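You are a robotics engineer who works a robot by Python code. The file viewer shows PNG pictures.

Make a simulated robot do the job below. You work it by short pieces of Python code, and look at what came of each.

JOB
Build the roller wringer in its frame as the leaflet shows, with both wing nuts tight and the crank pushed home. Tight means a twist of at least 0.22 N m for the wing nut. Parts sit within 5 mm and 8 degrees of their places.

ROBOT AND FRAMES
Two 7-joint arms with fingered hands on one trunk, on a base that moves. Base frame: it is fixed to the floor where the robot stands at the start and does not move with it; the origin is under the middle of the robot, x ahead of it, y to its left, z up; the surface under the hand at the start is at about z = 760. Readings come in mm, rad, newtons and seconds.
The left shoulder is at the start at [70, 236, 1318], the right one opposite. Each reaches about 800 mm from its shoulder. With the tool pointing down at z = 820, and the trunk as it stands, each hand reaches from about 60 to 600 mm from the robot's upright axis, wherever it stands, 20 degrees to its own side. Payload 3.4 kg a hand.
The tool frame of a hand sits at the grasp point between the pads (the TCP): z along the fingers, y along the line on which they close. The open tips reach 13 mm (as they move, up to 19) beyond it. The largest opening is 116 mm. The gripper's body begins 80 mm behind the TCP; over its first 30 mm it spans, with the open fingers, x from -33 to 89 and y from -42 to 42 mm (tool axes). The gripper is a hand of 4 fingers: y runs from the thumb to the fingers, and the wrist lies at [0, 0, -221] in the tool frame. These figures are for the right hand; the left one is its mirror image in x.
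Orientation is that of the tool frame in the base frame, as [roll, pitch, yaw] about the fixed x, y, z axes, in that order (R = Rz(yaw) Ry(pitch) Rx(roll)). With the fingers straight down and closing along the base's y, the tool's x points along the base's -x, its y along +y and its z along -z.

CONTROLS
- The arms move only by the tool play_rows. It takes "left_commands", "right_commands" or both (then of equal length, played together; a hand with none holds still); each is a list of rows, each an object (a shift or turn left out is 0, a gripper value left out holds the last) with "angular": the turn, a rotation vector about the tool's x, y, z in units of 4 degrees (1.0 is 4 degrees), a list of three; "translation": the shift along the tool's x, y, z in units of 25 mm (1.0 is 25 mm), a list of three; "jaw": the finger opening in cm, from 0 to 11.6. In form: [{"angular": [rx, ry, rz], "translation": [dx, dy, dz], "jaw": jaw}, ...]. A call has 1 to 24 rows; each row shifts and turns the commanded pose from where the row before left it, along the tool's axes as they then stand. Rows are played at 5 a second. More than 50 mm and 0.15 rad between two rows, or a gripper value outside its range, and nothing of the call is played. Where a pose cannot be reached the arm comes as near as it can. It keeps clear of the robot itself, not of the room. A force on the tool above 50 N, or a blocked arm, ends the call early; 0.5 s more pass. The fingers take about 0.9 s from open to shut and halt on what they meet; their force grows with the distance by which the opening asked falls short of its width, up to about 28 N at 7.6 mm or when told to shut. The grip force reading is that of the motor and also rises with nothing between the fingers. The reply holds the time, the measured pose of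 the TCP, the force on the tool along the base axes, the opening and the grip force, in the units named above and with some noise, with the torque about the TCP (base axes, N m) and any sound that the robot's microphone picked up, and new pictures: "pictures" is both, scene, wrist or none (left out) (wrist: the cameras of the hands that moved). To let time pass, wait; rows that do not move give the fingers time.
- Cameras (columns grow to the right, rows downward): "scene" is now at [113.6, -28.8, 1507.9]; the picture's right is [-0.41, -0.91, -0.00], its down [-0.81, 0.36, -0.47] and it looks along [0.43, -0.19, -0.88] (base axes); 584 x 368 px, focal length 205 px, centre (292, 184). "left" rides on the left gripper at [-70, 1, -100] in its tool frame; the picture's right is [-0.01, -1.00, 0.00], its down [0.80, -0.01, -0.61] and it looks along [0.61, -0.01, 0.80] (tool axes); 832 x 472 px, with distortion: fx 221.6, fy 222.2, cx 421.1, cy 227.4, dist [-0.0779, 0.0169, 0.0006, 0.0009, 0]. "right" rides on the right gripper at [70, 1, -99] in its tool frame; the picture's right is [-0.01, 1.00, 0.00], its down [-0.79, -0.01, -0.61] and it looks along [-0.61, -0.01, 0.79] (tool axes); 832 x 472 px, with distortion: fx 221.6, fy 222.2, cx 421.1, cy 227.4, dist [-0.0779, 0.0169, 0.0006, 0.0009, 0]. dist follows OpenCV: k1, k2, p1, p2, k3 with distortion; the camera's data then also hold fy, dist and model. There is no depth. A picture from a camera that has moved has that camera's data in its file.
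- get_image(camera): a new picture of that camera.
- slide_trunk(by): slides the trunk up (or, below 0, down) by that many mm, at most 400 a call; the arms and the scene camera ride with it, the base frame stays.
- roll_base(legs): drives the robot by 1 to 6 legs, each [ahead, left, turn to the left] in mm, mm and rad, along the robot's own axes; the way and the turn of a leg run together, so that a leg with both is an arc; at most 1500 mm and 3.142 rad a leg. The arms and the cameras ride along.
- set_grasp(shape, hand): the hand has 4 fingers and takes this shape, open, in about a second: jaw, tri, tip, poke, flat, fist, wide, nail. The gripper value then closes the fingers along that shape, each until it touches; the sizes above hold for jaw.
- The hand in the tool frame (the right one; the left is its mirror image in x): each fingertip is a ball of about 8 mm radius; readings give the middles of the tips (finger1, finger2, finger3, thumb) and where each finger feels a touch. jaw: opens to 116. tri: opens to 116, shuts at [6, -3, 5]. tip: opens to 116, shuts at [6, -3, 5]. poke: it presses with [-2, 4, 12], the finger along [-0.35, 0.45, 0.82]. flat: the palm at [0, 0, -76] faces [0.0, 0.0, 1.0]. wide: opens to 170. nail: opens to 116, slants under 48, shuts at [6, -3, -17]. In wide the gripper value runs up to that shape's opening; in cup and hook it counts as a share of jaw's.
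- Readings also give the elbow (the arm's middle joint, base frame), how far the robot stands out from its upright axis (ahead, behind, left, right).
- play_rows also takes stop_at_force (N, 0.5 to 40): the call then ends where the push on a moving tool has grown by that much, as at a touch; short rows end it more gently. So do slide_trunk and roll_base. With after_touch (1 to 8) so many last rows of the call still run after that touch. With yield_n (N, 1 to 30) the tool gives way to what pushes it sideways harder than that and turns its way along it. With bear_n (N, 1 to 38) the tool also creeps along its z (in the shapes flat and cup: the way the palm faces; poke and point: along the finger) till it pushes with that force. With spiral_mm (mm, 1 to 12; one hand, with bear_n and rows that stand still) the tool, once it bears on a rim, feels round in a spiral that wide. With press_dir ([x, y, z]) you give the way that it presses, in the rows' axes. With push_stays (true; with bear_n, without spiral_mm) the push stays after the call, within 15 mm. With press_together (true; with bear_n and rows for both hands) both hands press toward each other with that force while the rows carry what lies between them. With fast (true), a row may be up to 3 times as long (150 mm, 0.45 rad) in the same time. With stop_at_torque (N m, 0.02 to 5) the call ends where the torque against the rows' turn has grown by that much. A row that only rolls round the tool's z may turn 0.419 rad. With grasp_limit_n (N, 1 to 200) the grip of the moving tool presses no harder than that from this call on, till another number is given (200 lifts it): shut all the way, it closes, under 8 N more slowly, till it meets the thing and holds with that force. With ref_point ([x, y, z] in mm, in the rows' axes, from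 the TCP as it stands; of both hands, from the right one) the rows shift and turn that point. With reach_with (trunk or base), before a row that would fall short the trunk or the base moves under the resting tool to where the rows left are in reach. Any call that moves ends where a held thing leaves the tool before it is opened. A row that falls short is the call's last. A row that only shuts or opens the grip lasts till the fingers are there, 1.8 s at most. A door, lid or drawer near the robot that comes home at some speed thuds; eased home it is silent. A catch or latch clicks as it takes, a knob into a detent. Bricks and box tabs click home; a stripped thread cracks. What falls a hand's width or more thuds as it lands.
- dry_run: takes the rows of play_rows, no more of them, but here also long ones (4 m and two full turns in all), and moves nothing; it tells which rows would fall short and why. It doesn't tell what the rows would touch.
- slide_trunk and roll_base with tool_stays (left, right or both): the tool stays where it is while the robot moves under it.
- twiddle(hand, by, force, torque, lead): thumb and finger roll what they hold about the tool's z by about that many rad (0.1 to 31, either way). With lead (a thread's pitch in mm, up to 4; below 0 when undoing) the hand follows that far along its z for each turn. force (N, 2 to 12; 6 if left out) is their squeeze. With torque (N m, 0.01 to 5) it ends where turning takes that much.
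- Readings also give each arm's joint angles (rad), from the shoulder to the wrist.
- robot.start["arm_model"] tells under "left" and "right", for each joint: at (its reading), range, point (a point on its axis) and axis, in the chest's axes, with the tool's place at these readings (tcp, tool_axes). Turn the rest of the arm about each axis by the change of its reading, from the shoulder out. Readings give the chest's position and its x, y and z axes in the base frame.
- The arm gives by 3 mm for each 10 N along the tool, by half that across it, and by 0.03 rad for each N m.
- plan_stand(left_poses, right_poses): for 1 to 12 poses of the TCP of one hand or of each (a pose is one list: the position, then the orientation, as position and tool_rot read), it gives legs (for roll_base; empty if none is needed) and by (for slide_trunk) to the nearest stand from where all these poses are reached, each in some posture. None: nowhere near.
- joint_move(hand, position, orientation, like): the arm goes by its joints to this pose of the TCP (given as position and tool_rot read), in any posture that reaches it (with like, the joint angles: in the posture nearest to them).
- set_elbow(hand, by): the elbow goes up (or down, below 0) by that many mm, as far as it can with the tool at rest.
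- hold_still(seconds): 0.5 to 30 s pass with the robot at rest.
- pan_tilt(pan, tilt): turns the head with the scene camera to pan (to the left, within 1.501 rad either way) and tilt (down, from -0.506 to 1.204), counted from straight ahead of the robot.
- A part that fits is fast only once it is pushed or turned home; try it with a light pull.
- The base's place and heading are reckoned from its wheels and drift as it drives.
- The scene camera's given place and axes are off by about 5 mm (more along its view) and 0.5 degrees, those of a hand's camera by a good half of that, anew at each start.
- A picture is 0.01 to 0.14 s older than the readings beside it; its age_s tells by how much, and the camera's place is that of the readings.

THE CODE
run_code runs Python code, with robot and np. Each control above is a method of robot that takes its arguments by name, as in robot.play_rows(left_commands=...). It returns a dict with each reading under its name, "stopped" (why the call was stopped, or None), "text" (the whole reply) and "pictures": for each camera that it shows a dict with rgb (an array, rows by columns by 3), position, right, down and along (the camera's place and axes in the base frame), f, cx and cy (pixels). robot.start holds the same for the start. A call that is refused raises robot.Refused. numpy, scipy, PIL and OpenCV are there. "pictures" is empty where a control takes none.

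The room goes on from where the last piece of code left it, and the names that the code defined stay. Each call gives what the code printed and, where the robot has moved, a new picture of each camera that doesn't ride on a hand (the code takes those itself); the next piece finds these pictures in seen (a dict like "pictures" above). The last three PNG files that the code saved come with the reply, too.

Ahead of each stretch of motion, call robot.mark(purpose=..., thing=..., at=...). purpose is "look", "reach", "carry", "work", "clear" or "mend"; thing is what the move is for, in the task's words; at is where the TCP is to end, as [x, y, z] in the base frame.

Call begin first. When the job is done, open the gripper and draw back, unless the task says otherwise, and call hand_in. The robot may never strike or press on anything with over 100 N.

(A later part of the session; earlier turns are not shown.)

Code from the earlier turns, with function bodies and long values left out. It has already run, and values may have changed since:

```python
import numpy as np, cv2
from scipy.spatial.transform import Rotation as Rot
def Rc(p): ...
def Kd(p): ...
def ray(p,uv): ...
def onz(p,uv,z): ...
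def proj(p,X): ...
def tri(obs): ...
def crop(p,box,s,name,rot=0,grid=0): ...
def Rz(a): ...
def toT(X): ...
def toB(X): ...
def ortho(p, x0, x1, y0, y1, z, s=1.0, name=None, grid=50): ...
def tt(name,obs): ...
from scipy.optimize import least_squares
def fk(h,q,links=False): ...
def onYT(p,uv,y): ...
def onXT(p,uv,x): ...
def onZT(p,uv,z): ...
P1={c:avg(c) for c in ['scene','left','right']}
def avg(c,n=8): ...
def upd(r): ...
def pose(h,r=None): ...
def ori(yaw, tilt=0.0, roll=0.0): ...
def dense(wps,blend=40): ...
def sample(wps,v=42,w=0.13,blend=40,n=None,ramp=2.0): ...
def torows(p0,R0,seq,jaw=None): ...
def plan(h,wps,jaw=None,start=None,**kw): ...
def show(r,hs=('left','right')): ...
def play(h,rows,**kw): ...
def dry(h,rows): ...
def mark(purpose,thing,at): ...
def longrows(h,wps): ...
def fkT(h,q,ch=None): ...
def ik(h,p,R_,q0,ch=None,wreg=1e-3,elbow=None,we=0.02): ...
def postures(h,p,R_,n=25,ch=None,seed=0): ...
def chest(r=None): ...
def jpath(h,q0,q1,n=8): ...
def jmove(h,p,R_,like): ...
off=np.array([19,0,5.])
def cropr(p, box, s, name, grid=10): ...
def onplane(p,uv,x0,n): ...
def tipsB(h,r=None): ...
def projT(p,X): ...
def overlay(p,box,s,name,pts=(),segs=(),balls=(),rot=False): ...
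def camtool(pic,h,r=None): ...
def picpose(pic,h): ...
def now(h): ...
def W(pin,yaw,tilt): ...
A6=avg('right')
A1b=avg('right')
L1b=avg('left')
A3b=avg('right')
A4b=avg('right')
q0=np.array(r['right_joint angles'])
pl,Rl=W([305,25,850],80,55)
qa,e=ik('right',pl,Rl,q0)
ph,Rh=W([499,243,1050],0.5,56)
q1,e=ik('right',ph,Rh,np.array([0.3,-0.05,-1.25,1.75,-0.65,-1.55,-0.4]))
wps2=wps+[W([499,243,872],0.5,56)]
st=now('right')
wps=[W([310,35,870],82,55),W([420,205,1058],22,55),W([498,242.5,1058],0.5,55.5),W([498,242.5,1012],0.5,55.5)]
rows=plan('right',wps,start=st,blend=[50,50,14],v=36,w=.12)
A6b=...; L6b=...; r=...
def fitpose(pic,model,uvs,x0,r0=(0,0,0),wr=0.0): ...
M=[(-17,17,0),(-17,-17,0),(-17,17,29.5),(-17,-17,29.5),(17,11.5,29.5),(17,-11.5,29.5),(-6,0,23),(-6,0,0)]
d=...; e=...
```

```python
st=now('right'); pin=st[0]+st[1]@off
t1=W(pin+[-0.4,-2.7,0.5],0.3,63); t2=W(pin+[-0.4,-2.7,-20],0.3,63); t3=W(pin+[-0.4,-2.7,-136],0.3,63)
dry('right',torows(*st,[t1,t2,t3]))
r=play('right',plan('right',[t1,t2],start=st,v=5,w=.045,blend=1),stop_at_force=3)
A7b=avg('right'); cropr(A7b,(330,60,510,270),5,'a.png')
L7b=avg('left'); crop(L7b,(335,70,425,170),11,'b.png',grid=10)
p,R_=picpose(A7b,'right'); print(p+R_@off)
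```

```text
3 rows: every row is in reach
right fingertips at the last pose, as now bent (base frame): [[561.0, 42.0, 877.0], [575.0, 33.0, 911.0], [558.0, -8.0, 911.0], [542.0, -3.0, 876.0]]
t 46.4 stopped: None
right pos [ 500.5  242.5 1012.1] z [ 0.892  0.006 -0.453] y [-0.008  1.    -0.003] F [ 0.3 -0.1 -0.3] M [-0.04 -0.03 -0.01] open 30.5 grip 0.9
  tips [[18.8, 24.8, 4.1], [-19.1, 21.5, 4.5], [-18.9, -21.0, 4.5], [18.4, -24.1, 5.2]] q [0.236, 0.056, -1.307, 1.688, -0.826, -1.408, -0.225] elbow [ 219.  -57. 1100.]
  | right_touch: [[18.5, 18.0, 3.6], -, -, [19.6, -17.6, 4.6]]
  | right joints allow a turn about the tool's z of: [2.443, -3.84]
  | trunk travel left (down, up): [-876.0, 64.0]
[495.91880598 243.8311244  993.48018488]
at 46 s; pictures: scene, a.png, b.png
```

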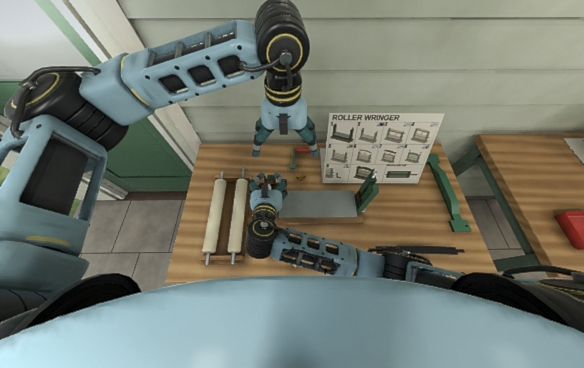

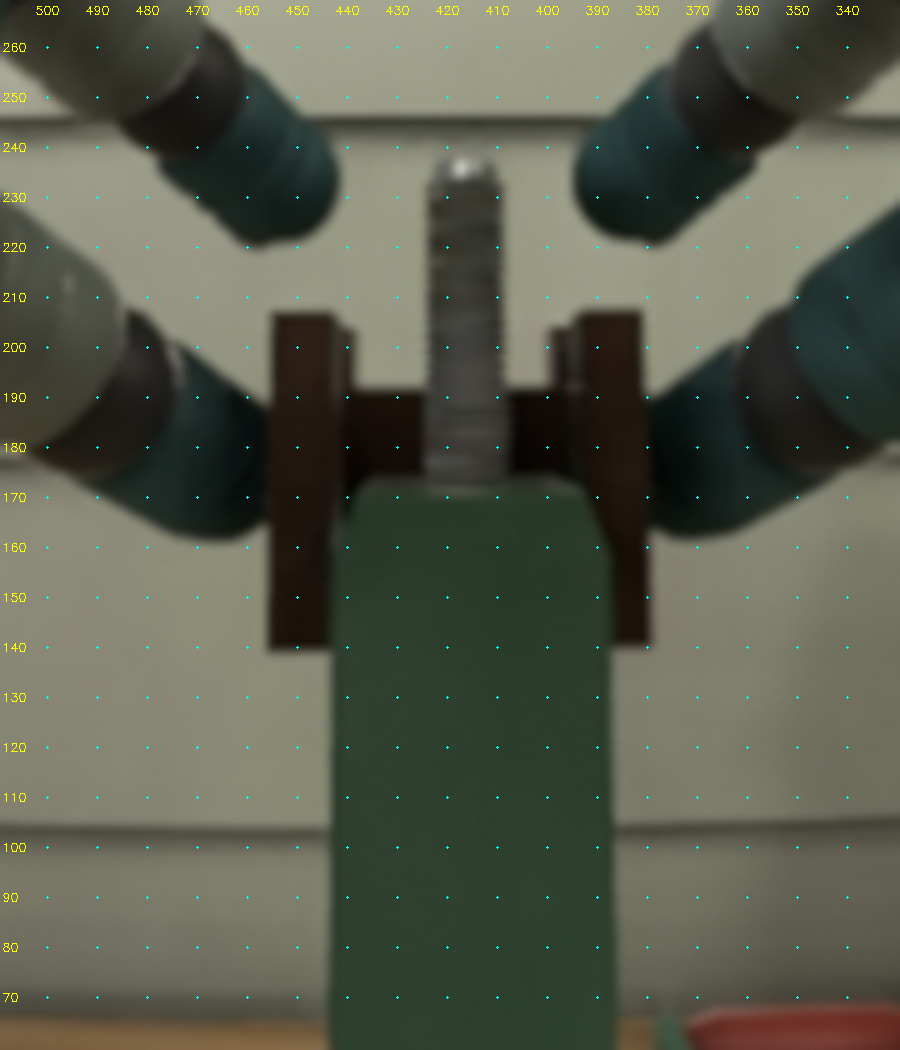

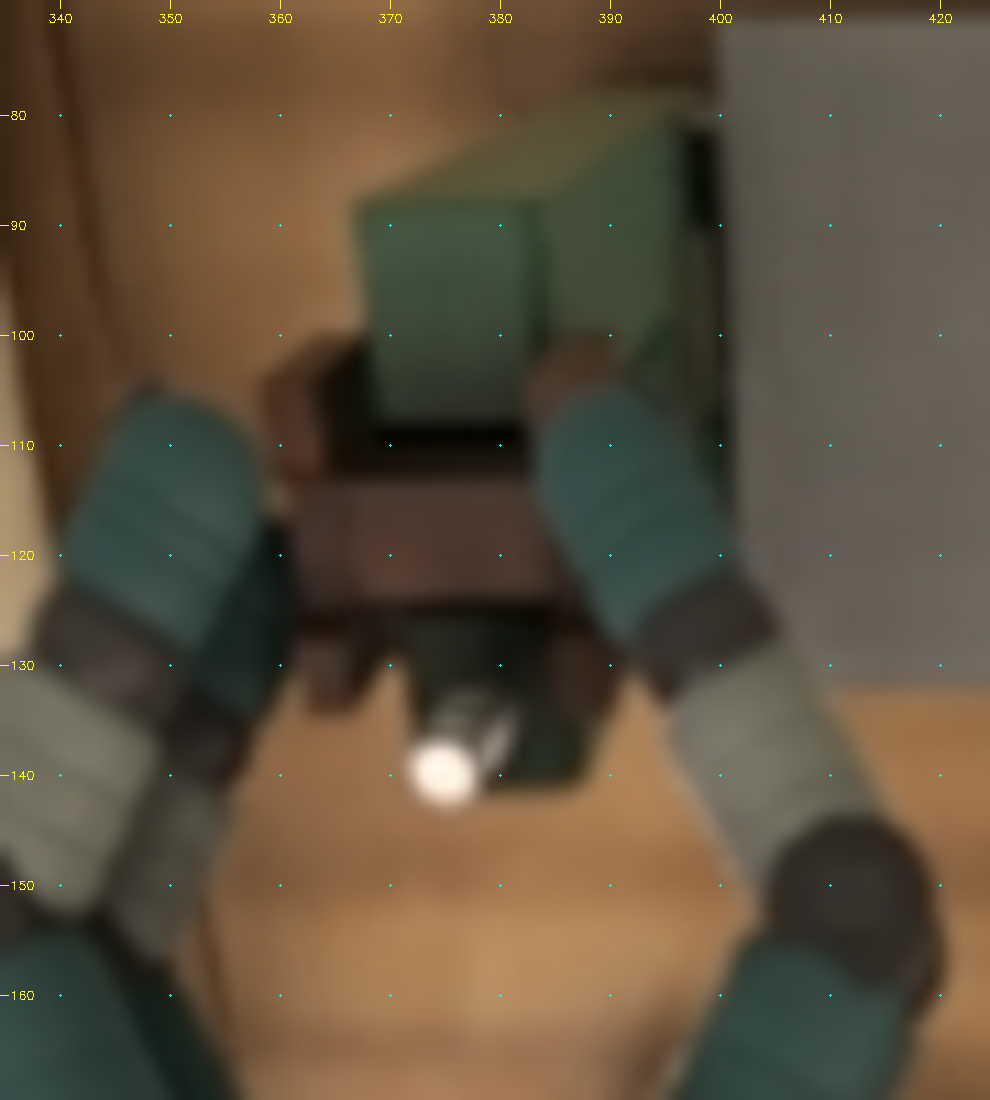

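```python
bp=fitpose(A7b,M[:7],[(455.7,139.3),(379.3,140),(455,207),(381,207.5),(438.5,204),(400,204.3),(418,191.8)],[497,243,977]); print(bp)
cx=toT(A7b['position'])[0]
for d in (82,83,84,85): print(d,(onXT(A7b,(443,120),cx+d)-onXT(A7b,(387,120),cx+d))[1],onXT(A7b,(415,171),cx+d))
ptop=onXT(A7b,(415,171),cx+84)
dz=bp[0][2]-(ptop[2]-132.3); print(dz)
st=now('right')
r=play('right',plan('right',[(st[0]+[0.5,-0.6,-10],st[1]),(st[0]+[0.5,-0.6,-(dz-1)],st[1])],start=st,v=14),stop_at_force=4)
A8b=avg('right'); cropr(A8b,(330,60,510,270),5,'a.png')
p,R_=picpose(A8b,'right'); print(p+R_@off)
```

```text
(array([498.54809704, 242.75856125, 976.78409934]), array([-0.02003003, -2.14330745,  0.74600328]), np.float64(0.8048840870256981))
82 19.721663859642092 [461.81815592 241.82881328 991.09421393]
83 19.962171955491357 [462.81815592 241.80604601 991.02341166]
84 20.20268005134068 [463.81815592 241.78327874 990.95260939]
85 20.44318814718997 [464.81815592 241.76051148 990.88180712]
118.13148994409823
t 51.8 stopped: None
right pos [501.7 241.  895.2] z [ 0.892  0.006 -0.453] y [-0.008  1.    -0.003] F [-0.1  0.4 -1. ] M [-0.    0.01  0.02] open 30.0 grip 0.9
  tips [[18.6, 25.3, 5.0], [-19.1, 21.5, 4.5], [-18.9, -21.0, 4.5], [18.4, -24.1, 5.2]] q [0.232, -0.017, -1.367, 1.222, -0.932, -1.203, 0.129] elbow [ 218.  -33. 1107.]
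  | right_touch: [[19.4, 19.1, 5.3], -, -, [19.2, -17.5, 5.1]]
  | right joints allow a turn about the tool's z of: [2.793, -3.84]
  | trunk travel left (down, up): [-876.0, 64.0]
[497.01152093 241.22261193 875.18709072]
at 52 s; pictures: scene, a.png
```

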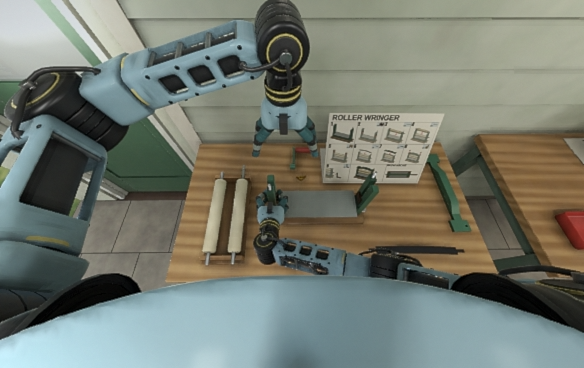

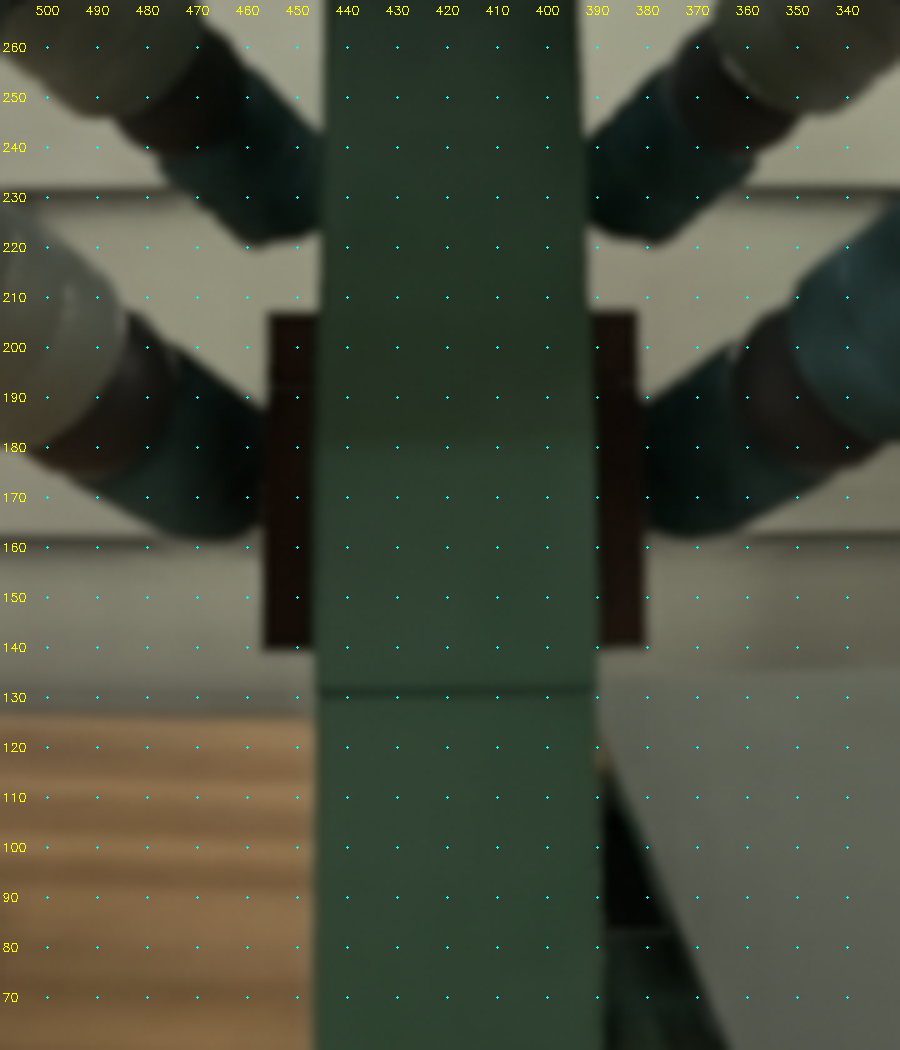

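```python
mark('clear','second dark bearing block',[395,-75,925])
r=play('right',[{'translation':[float(v) for v in now('right')[1].T@np.array([0,0,-0.7])/25],'jaw':5.0},{},{}])
A9b=avg('right'); cropr(A9b,(330,60,510,270),5,'a.png')
ortho(L1b,270,660,340,530,822,4,'b.png',grid=10)
ortho(L1b,270,660,340,530,798,4,'c.png',grid=10)
```

```text
t 53.2 stopped: None
right pos [500.8 241.1 892.7] z [ 0.892  0.006 -0.453] y [-0.008  1.    -0.003] F [-0.2 -0.1 -0.7] M [-0.02  0.01  0.01] open 49.6 grip 0.1
  tips [[19.3, 33.0, 4.9], [-18.8, 33.4, 3.5], [-18.8, -31.8, 4.8], [19.9, -33.2, 5.3]] q [0.232, -0.021, -1.367, 1.216, -0.934, -1.201, 0.133] elbow [ 213.  -33. 1102.]
  | left_mean force: [-0.48, -0.51, -0.06]
  | right_mean force: [0.1, -0.38, -0.3]
  | right joints allow a turn about the tool's z of: [2.793, -3.84]
  | trunk travel left (down, up): [-876.0, 64.0]
at 53 s; pictures: scene, a.png, b.png, c.png
```

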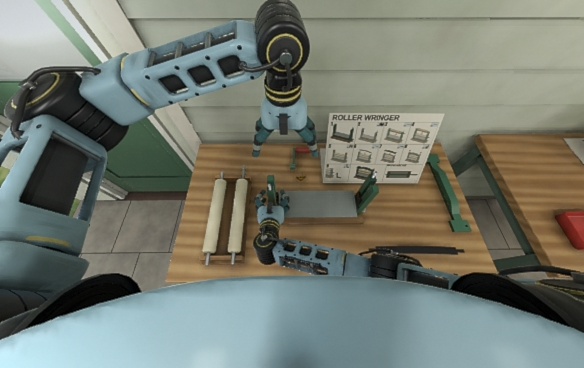

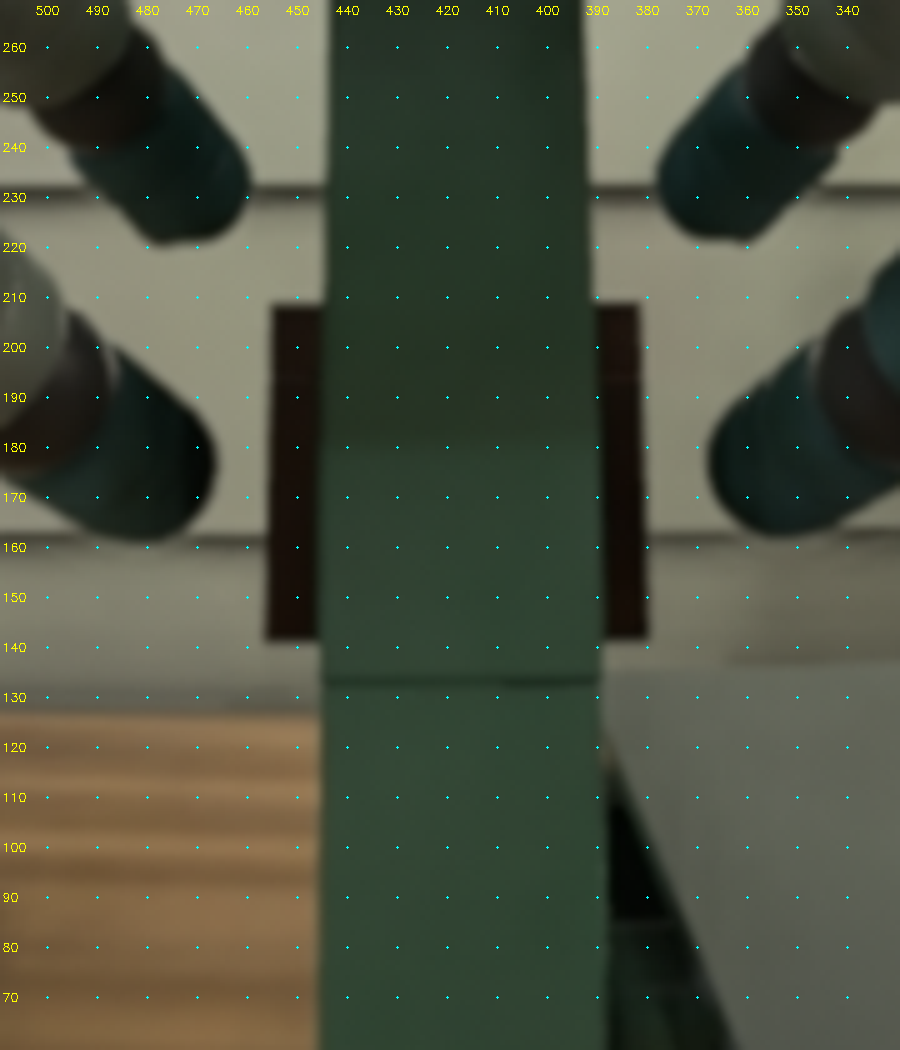

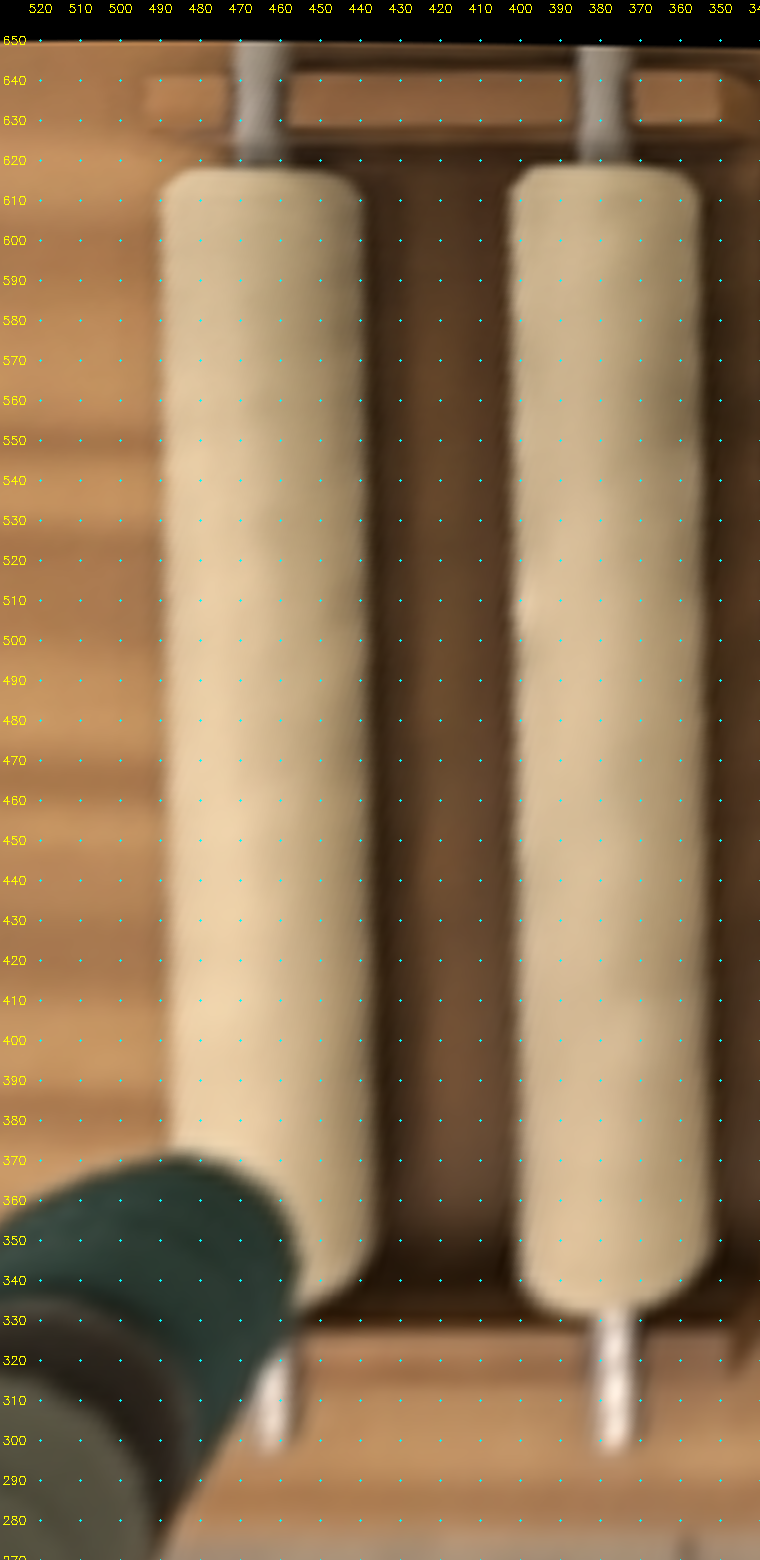

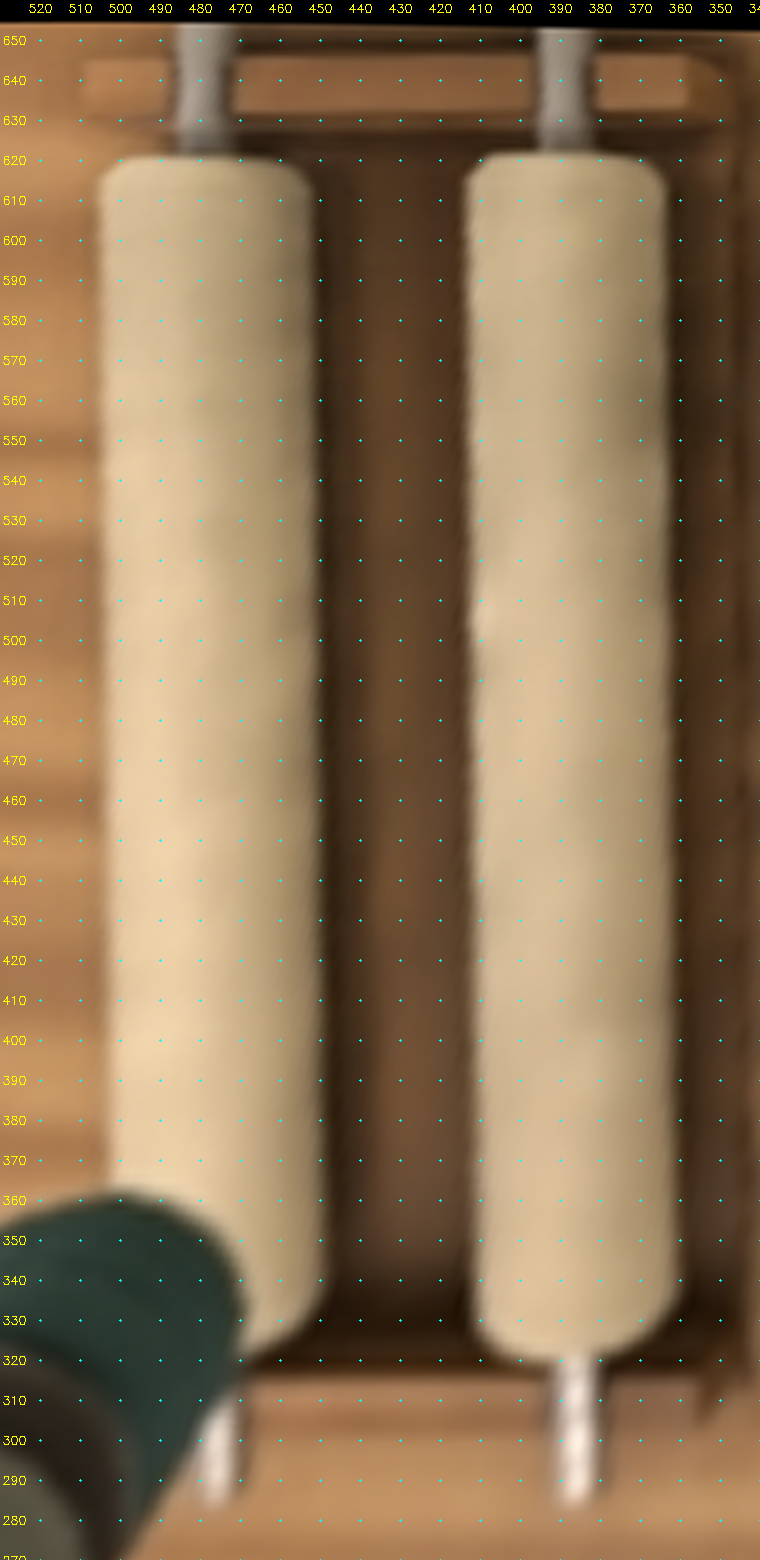

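```python
def both(rl,rr):
    n=max(len(rl),len(rr)); return rl+[{}]*(n-len(rl)), rr+[{}]*(n-len(rr))
def play2(rl,rr,**kw):
    rl,rr=both(rl,rr); r=upd(robot.play_rows(left_commands=rl,right_commands=rr,**kw)); show(r); return r
def dry2(rl,rr):
    rl,rr=both(rl,rr); d=robot.dry_run(left_commands=rl,right_commands=rr); print(len(rl),'rows:',d['text']); return d
sr=now('right'); sl_=now('left')
rr=plan('right',[(np.array([400,241,903.]),ori(0,60)),(np.array([400,-70,925.]),ori(0,55))],start=sr,blend=35)
RA=np.array([478,387.3,798.])
rl=plan('left',[(np.array([480,380,1090.]),ori(0.5)),(RA+[0,0,75],ori(0.5))],start=sl_,blend=110,jaw=(11.6,5.8))
d=dry2(rl,rr)
if 'every row' in d['text']:
    mark('reach','lower roller with the crank shaft',RA)
    r=play2(rl,rr)
    La=avg('left'); crop(La,(280,0,560,350),3,'a.png',grid=20)
    Ra=avg('right'); cropr(Ra,(150,0,700,350),3,'b.png',20)
```

```text
12 rows: every row is in reach
left fingertips at the last pose, as now bent (base frame): [[637.0, 212.0, 868.0], [603.0, 227.0, 868.0], [550.0, 106.0, 868.0], [585.0, 91.0, 868.0]]
right fingertips at the last pose, as now bent (base frame): [[343.0, -193.0, 906.0], [362.0, -201.0, 938.0], [336.0, -261.0, 938.0], [316.0, -253.0, 906.0]]
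t 56.6 stopped: None
left pos [479.4 386.2 872.6] z [ 0.002  0.004 -1.   ] y [-0.011  1.     0.004] F [-0.8  0.2 -0.1] M [0.01 0.04 0.02] open 57.2 grip 0.1
  tips [[-19.4, 37.1, 5.4], [18.8, 36.5, 4.9], [18.9, -35.9, 4.4], [-18.9, -36.3, 4.7]] q [0.953, 0.841, -1.674, 1.681, -2.096, 1.084, -0.565] elbow [ 313.  589. 1252.]
right pos [398.3 -70.1 923.7] z [ 0.82  -0.003 -0.573] y [ 0.002  1.    -0.002] F [-0.4 -0.1 -0.4] M [-0.02 -0.03 -0.02] open 49.6 grip 0.1
  tips [[19.3, 33.0, 4.9], [-18.8, 33.4, 3.5], [-18.8, -31.8, 4.8], [19.9, -33.2, 5.3]] q [-0.021, 1.157, -1.326, 2.149, -0.878, -1.098, 0.374] elbow [ 156. -305. 1236.]
  | left joints allow a turn about the tool's z of: [2.618, -4.189]
  | right joints allow a turn about the tool's z of: [5.236, -3.491]
  | trunk travel left (down, up): [-876.0, 64.0]
at 57 s; pictures: scene, a.png, b.png
```

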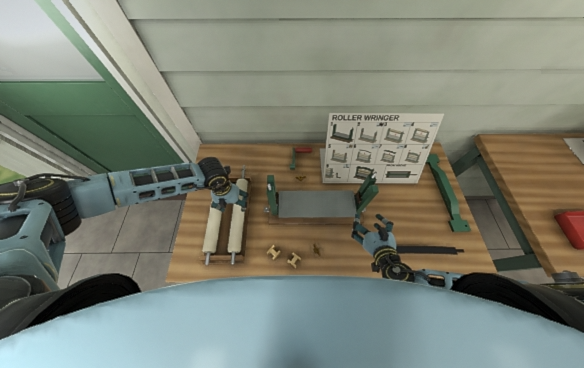

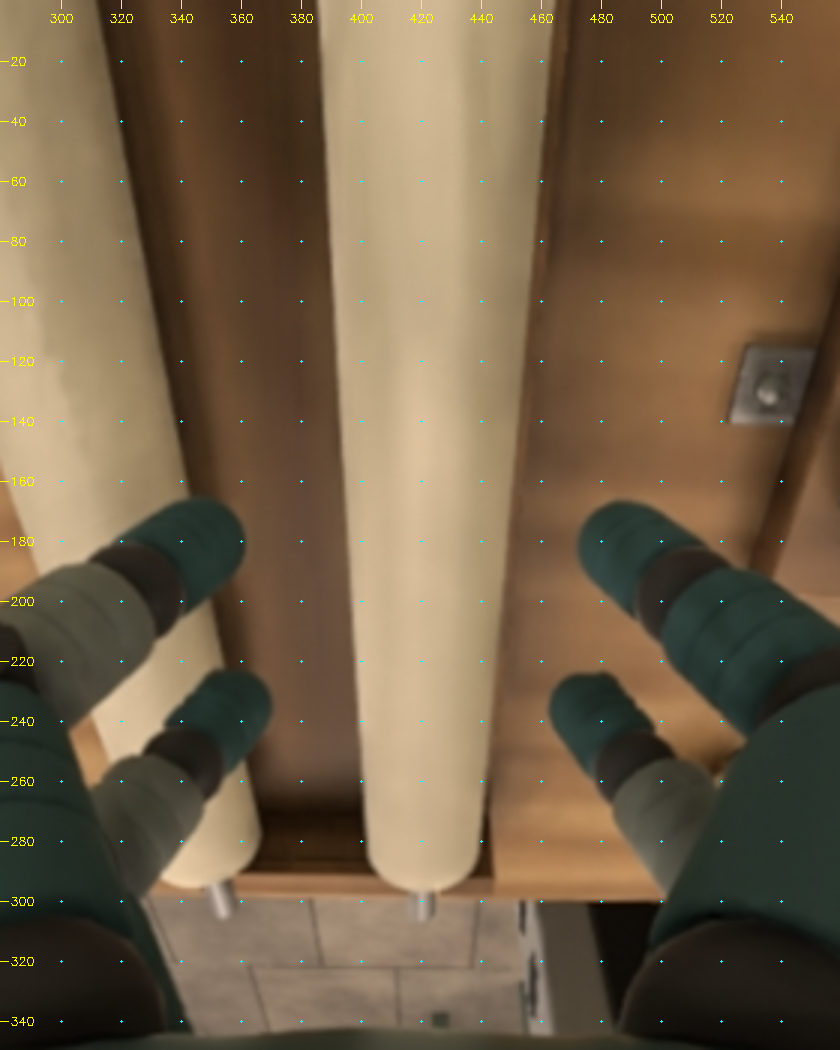

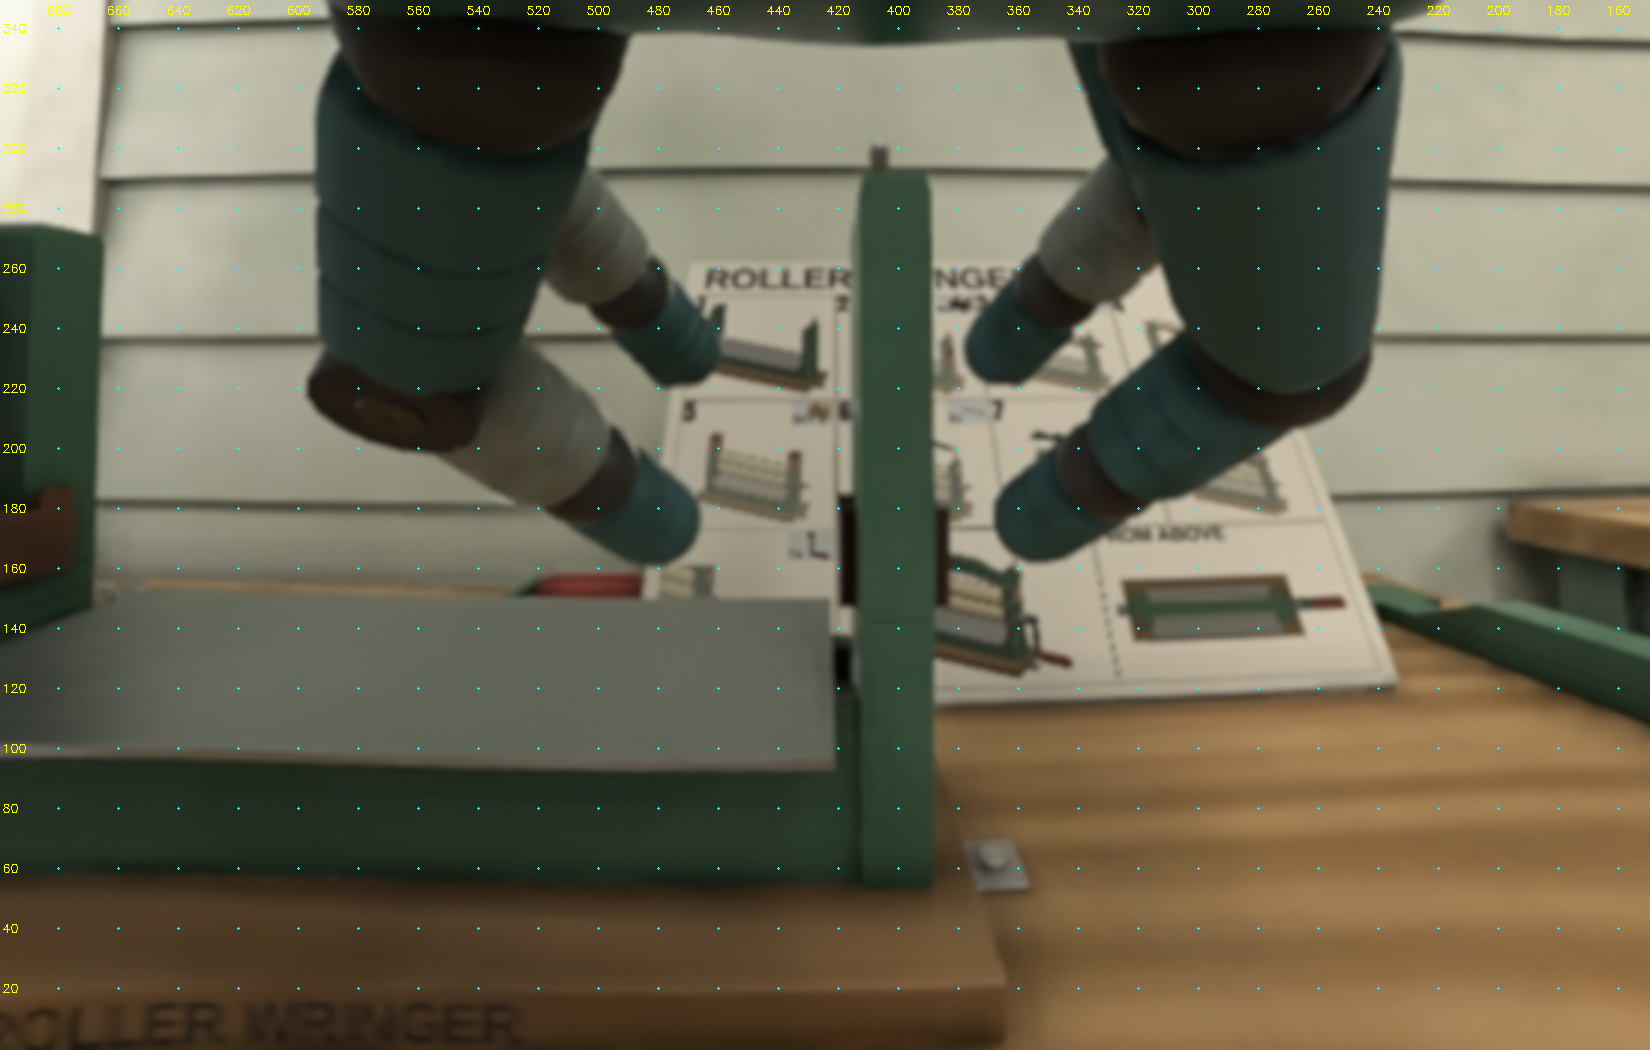

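```python
from scipy.ndimage import map_coordinates, gaussian_filter1d
def edge(pic,p0,p1,ch=None,n=200,sig=0.7,wid=1.5):
    # strongest colour edge on the segment p0-p1 (pixels), subpixel
    p0=np.array(p0,float);p1=np.array(p1,float); Ln=np.linalg.norm(p1-p0); d=(p1-p0)/Ln; nn=np.array([-d[1],d[0]])
    t=np.linspace(0,Ln,n); img=pic['f32'] if 'f32' in pic else pic['rgb'].astype(float)
    prof=np.mean([[map_coordinates(img[...,c],[(p0[1]+d[1]*t+nn[1]*o),(p0[0]+d[0]*t+nn[0]*o)],order=1) for c in range(3)] for o in np.linspace(-wid,wid,3)],0)
    prof=(prof/255)**2.2*255
    g=np.linalg.norm(gaussian_filter1d(prof,sig*n/Ln,axis=1,order=1),axis=0)
    return p0+d*t[np.argmax(g)]
def toolproj(pic,h,X):
    p,R_=picpose(pic,h); return projT(pic,p+R_@np.array(X,float))[0]
for pic,h,sg in [(La,'left',-1),(Ra,'right',1)]:
    print(h,'nominal mid',toolproj(pic,h,[19*sg,0,5]),toolproj(pic,h,[-19*sg,0,5]),toolproj(pic,h,[19*sg,0,-60]))
a,b=edge(La,(350,181),(372,181)),edge(La,(462,181),(485,181)); print(a,b,(a+b)/2)
a,b=edge(La,(360,235),(380,235)),edge(La,(452,235),(475,235)); print(a,b,(a+b)/2)
a,b=edge(Ra,(357,177),(378,177)),edge(Ra,(456,177),(476,177)); print(a,b,(a+b)/2)
a,b=edge(Ra,(368,234),(385,234)),edge(Ra,(450,234),(468,234)); print(a,b,(a+b)/2)
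for pic in (P1['left'],P1['right']):
    for v in (178,200,235,290):
        pass
def cyl(pic,pairs,rad=None):
    # axis points from silhouette pairs
    out=[]
    for a,b in pairs:
        va,vb=toT(ray(pic,a)),toT(ray(pic,b)); m=(va+vb)/np.linalg.norm(va+vb); out.append((m,np.arccos(va@vb)/2))
    return out
E1=[edge(La,(375,v),(410,v)) for v in (10,60,120,180,230,275)]; E2=[edge(La,(u-8,v),(u+6,v)) for u,v in ((463,10),(460,60),(455,120),(449,180),(444,230),(440.5,275))]
def fitcyl(pic,uvs,x0,d0,rad=None,fixz=None):
    o=toT(pic['position']); V=np.array([toT(ray(pic,uv)) for uv in uvs]); x0=np.array(x0,float); d0=np.array(d0,float)
    e1=np.cross([0,0,1],d0)
    def un(x):
        c=x0+e1*x[0]+np.array([0,0,x[1] if fixz is None else 0]); d=d0+e1*x[2]+np.array([0,0,x[3]]); return c,d/np.linalg.norm(d),(rad or x[1])
    def f(x):
        c,d,rr_=un(x); N=np.cross(V,d); N/=np.linalg.norm(N,axis=1)[:,None]; return np.abs(N@(c-o))-rr_
    s=least_squares(f,[0,0 if rad else 23,0,0]); return un(s.x),np.abs(s.fun).max()
print(np.round(E1,1),np.round(E2,1))
print(fitcyl(La,E1+E2,[478,387,798],[1,0,0],fixz=1))
print(picpose(La,'left'))
print(edge(La,(420,288),(420,300)),onZT(La,(420,296.3),821),onZT(La,(420,306.5),804))
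print([onYT(A1b,uv,387).round(1) for uv in [(380,209.5),(380,190),(410,208),(429,200)]], [onYT(A3b,uv,387).round(1) for uv in [(385,231),(385,210.5)]])
```

```text
left nominal mid [422.32278651 182.52264054] [421.5205221  239.21541739] [423.77118933 286.25324722]
right nominal mid [420.48421968 180.49851582] [420.9806879  237.36222135] [419.8078038  282.25237306]
[361.49748744 181.        ] [471.93969849 181.        ] [416.71859296 181.        ]
[370.55276382 235.        ] [462.17085427 235.        ] [416.36180905 235.        ]
[368.50251256 177.        ] [465.64824121 177.        ] [417.07537688 177.        ]
[378.50753769 234.        ] [459.22613065 234.        ] [418.86683417 234.        ]
[[386.4  10. ]
 [389.1  60. ]
 [392.2 120. ]
 [395.8 180. ]
 [398.9 230. ]
 [401.9 275. ]] [[463.4  10. ]
 [459.   60. ]
 [454.  120. ]
 [448.5 180. ]
 [443.8 230. ]
 [439.5 275. ]]
((array([478.        , 386.69974465, 798.        ]), array([0.99993127, 0.0069585 , 0.0094354 ]), np.float64(22.272159610793103)), np.float64(0.0757974925477285))
(array([479.26304278, 386.92816835, 872.72645015]), array([[-0.99996293, -0.00839181, -0.00192733],
       [-0.0084031 ,  0.99994715,  0.00592267],
       [ 0.00187752,  0.00593864, -0.9999806 ]]))
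[420.         296.62311558] [335.67278097 386.27464535 821.        ] [288.98945962 385.72907247 804.        ]
[array([395.8, 387. , 824. ]), array([395.3, 387. , 780.1]), array([327.9, 387. , 821.2]), array([285.1, 387. , 803.6])] [array([408.1, 387. , 820.4]), array([407.4, 387. , 774.4])]
at 57 s; pictures: none, as the robot has not moved
```

```python
CORR={'left':np.array([0,-3.05,0]),'right':np.array([0,1.35,0])+3.0*np.array([-.607,0,.795])}
def fix(pic,h):
    q=dict(pic); p,R_=picpose(pic,h); q['position']=np.array(pic['position'])+toB(R_@CORR[h]); q['raw']=pic; return q
def cam(h,n=8): return fix(avg(h,n),h)
st=now('left')
G=(np.array([478,383.6,797.]),ori(0.4))
r=play('left',plan('left',[(G[0]+[0,0,35],G[1]),G],start=st,v=22,jaw=5.6,blend=10))
Lb=cam('left'); crop(Lb,(280,0,560,350),3,'a.png',grid=20); print(now('left')[0])
```

```text
t 58.3 stopped: None
left pos [478.3 381.8 797.5] z [-0.001 -0.005 -1.   ] y [-0.011  1.    -0.005] F [0.5 0.  0.9] M [ 0.02  0.01 -0.02] open 56.2 grip 0.0
  tips [[-18.8, 35.8, 5.2], [19.3, 36.0, 4.6], [18.9, -35.9, 4.4], [-19.2, -36.0, 4.3]] q [0.836, 0.682, -1.696, 1.391, -2.119, 0.925, -0.632] elbow [ 317.  557. 1215.]
  | left joints allow a turn about the tool's z of: [2.443, -4.189]
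  | trunk travel left (down, up): [-876.0, 64.0]
[479.03024758 381.8076632  797.8758098 ]
at 58 s; pictures: scene, a.png
```

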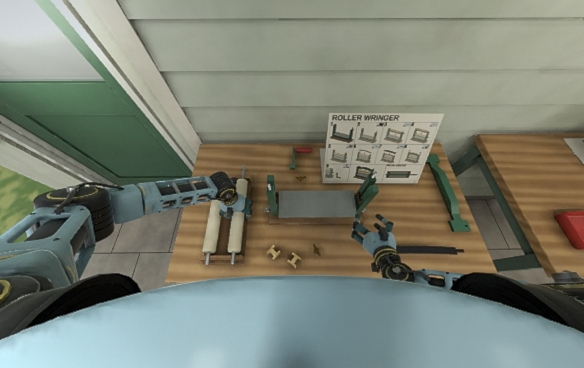

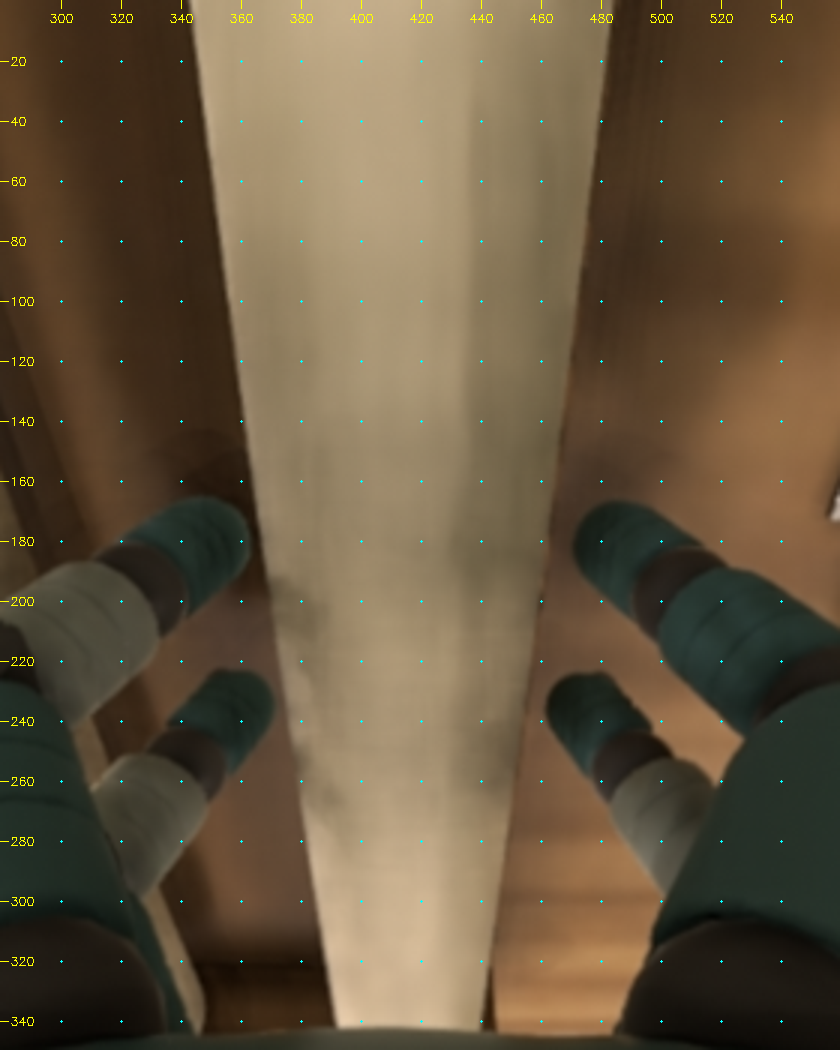

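```python
def roller_edges(pic,vs=(10,50,90,130,155,280,310,335),guess=((343,484),(391,439))):
    E=[]
    for v in vs:
        f=(v-0)/340; ul=guess[0][0]*(1-f)+guess[1][0]*f; ur=guess[0][1]*(1-f)+guess[1][1]*f
        E+=[edge(pic,(ul-7,v),(ul+7,v)),edge(pic,(ur-7,v),(ur+7,v))]
    return E
Eb=roller_edges(Lb)
for rad in (22,22.5,23):
    print(rad,fitcyl(Lb,Eb,[478,384,798],[1,0,0],rad=rad),fitcyl(fix(La,'left'),E1+E2,[478,384,798],[1,0,0],rad=rad))
st=now('left')
r=play('left',torows(*st,[(st[0]+[0,1.0,0],st[1])],jaw=[4.8])+[{'jaw':0}])
Lc=cam('left'); crop(Lc,(280,0,560,350),3,'a.png',grid=20)
```

```text
22 ((array([478.        , 382.32916822, 800.59468544]), array([ 0.9998416 ,  0.01325377, -0.01187932]), 22), np.float64(1.8718584058217083)) ((array([478.        , 383.66232346, 800.09643049]), array([0.99993127, 0.00695851, 0.00943536]), 22), np.float64(0.07482153045214801))
22.5 ((array([478.        , 382.38107488, 798.38667108]), array([ 0.9998416 ,  0.01325377, -0.01187932]), 22.5), np.float64(1.9144007528404927)) ((array([478.        , 383.63918731, 796.21195838]), array([0.99993127, 0.00695851, 0.00943536]), 22.5), np.float64(0.07652202838465527))
23 ((array([478.        , 382.43298154, 796.17865618]), array([ 0.9998416 ,  0.01325377, -0.01187927]), 23), np.float64(1.9569448149009112)) ((array([478.        , 383.61605117, 792.3274864 ]), array([0.99993127, 0.00695851, 0.00943536]), 23), np.float64(0.07822251262052404))
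t 59.9 stopped: None
left pos [478.4 383.6 795.9] z [-0.001 -0.005 -1.   ] y [-0.011  1.    -0.005] F [ 0.1 -1.9 -3.1] M [0.01 0.03 0.02] open 39.0 grip 28.7
  tips [[-18.6, 25.7, 4.1], [18.9, 26.3, 3.8], [17.9, -25.3, 4.8], [-19.4, -26.1, 2.9]] q [0.834, 0.684, -1.698, 1.388, -2.119, 0.922, -0.634] elbow [ 319.  556. 1213.]
  | left_touch: [[-19.2, 22.1, 2.8], [19.4, 22.4, 3.0], [19.1, -21.6, 2.8], [-18.5, -21.1, 1.6]]
  | left joints allow a turn about the tool's z of: [2.443, -4.189]
  | trunk travel left (down, up): [-876.0, 64.0]
at 60 s; pictures: scene, a.png
```

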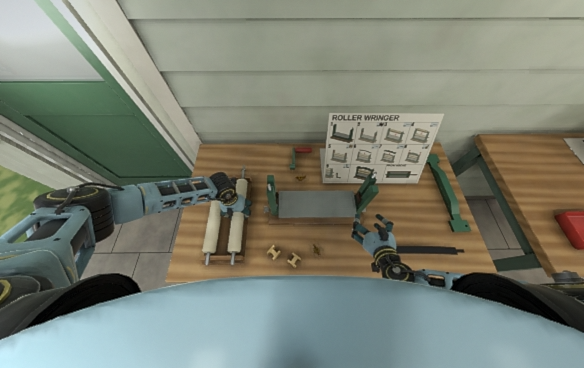

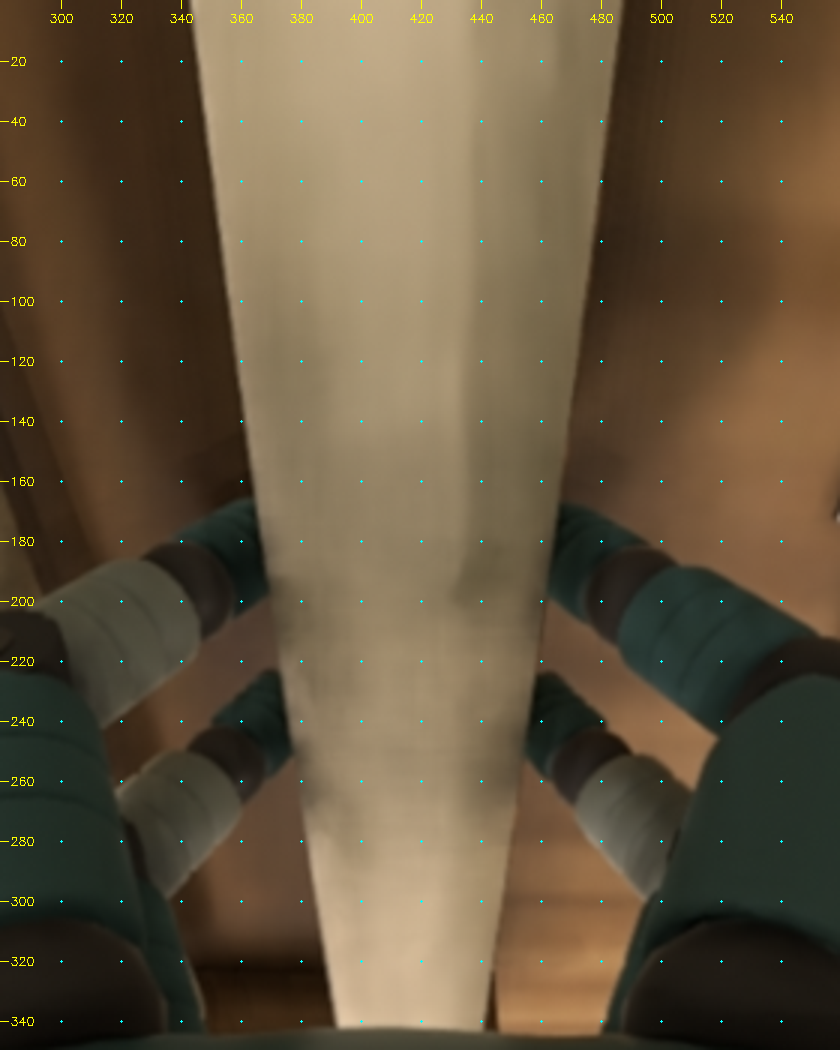

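```python
st=now('left'); GA=st
wps=[(st[0]+[0,0,120],ori(0.5)),(np.array([484,345,1062.]),ori(-22)),(np.array([502,110,1066.]),ori(-84)),(np.array([503.5,73.5,1052.]),ori(-89.4)),(np.array([503.5,73.5,1004.]),ori(-89.4))]
kw=dict(blend=[50,70,25,15],v=38,w=.11)
rows=plan('left',wps,start=st,**kw); d=dry('left',rows)
for p,R_ in sample([st]+wps,**kw): print(p.round(),(p-R_[:,0]*222).round(),(p+R_[:,0]*192).round())
dry('left',torows(*st,wps+[(np.array([503.5,73.5,880.]),ori(-89.4))]))
```

```text
22 rows: every row is in reach
left fingertips at the last pose, as now bent (base frame): [[504.0, -163.0, 1003.0], [519.0, -128.0, 1003.0], [471.0, -107.0, 1002.0], [456.0, -142.0, 1003.0]]
[478. 383. 806.] [700. 385. 805.] [286. 381. 806.]
[478. 383. 833.] [700. 385. 833.] [286. 381. 834.]
[478. 383. 870.] [700. 385. 870.] [286. 381. 870.]
[478. 381. 906.] [700. 383. 906.] [286. 380. 906.]
[479. 376. 943.] [701. 362. 943.] [288. 387. 943.]
[481. 367. 978.] [700. 332. 978.] [291. 397. 978.]
[ 482.  356. 1013.] [ 697.  300. 1013.] [ 296.  405. 1013.]
[ 484.  335. 1043.] [ 692.  258. 1043.] [ 304.  402. 1043.]
[ 486.  317. 1054.] [ 685.  219. 1054.] [ 314.  403. 1054.]
[ 487.  302. 1060.] [ 675.  182. 1060.] [ 325.  405. 1060.]
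[ 489.  282. 1063.] [ 662.  144. 1063.] [ 339.  402. 1063.]
[ 491.  259. 1063.] [ 649.  103. 1063.] [ 354.  394. 1063.]
[ 492.  236. 1064.] [ 633.   64. 1064.] [ 371.  385. 1064.]
[ 494.  213. 1064.] [ 616.   27. 1064.] [ 389.  374. 1064.]
[ 496.  190. 1065.] [ 597.   -7. 1065.] [ 408.  361. 1065.]
[ 498.  167. 1065.] [ 577.  -40. 1065.] [ 429.  346. 1065.]
[ 499.  144. 1065.] [ 557.  -70. 1065.] [ 450.  330. 1065.]
[ 501.  125. 1065.] [ 535.  -94. 1065.] [ 471.  315. 1065.]
[ 502.  100. 1062.] [ 519. -121. 1062.] [ 488.  292. 1062.]
[ 503.   74. 1041.] [ 506. -148. 1041.] [ 501.  266. 1041.]
[ 504.   74. 1013.] [ 506. -148. 1013.] [ 501.  265. 1013.]
[ 504.   74. 1004.] [ 506. -148. 1004.] [ 501.  265. 1004.]
6 rows: every row is in reach
left fingertips at the last pose, as now bent (base frame): [[505.0, -164.0, 878.0], [520.0, -129.0, 878.0], [472.0, -108.0, 878.0], [457.0, -143.0, 879.0]]
at 60 s; pictures: scene
```

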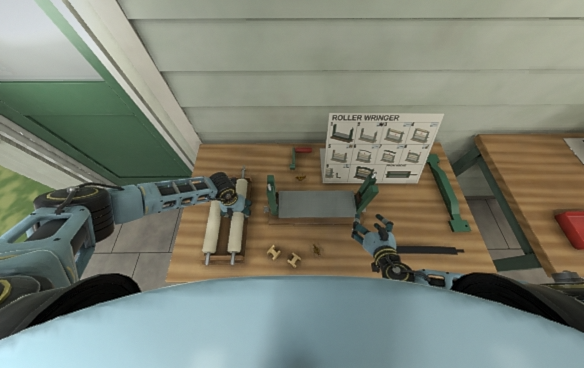

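```python
wps[-1]=(np.array([503.5,73.5,1010.]),ori(-89.4))
mark('carry','lower roller with the crank shaft',[503.5,73.5,884])
r=play('left',plan('left',wps,start=st,**kw))
Ld=cam('left'); crop(Ld,(200,0,640,350),3,'a.png',grid=20); print(now('left'))
Rd=cam('right'); cropr(Rd,(310,230,530,345),7,'b.png',10)
Sd=avg('scene'); crop(Sd,(250,150,410,240),9,'c.png',grid=10)
```

```text
t 65.5 stopped: None
left pos [ 500.8   74.3 1010.6] z [ 0.008 -0.003 -1.   ] y [1.    0.007 0.008] F [-0.4 -0.2 -8.9] M [-0.04  0.02 -0.01] open 38.6 grip 28.3
  tips [[-18.6, 25.7, 4.1], [18.9, 26.3, 3.8], [18.9, -25.4, 3.7], [-19.4, -26.1, 2.9]] q [1.274, -0.047, -1.662, 1.29, -1.845, 1.412, -1.765] elbow [ 408.  363. 1289.]
  | left_touch: [[-19.4, 21.5, 3.6], [19.1, 22.0, 3.1], [19.3, -21.2, 3.3], [-19.3, -21.0, 1.3]]
  | left joints allow a turn about the tool's z of: [1.222, -5.061]
  | trunk travel left (down, up): [-876.0, 64.0]
(array([ 501.06284849,   75.34175703, 1010.76201793]), array([[-0.0058153 ,  0.99993951,  0.00933553],
       [ 0.99997747,  0.00584631, -0.00329841],
       [-0.00335279,  0.00931614, -0.99995098]]))
at 66 s; pictures: scene, a.png, b.png, c.png
```

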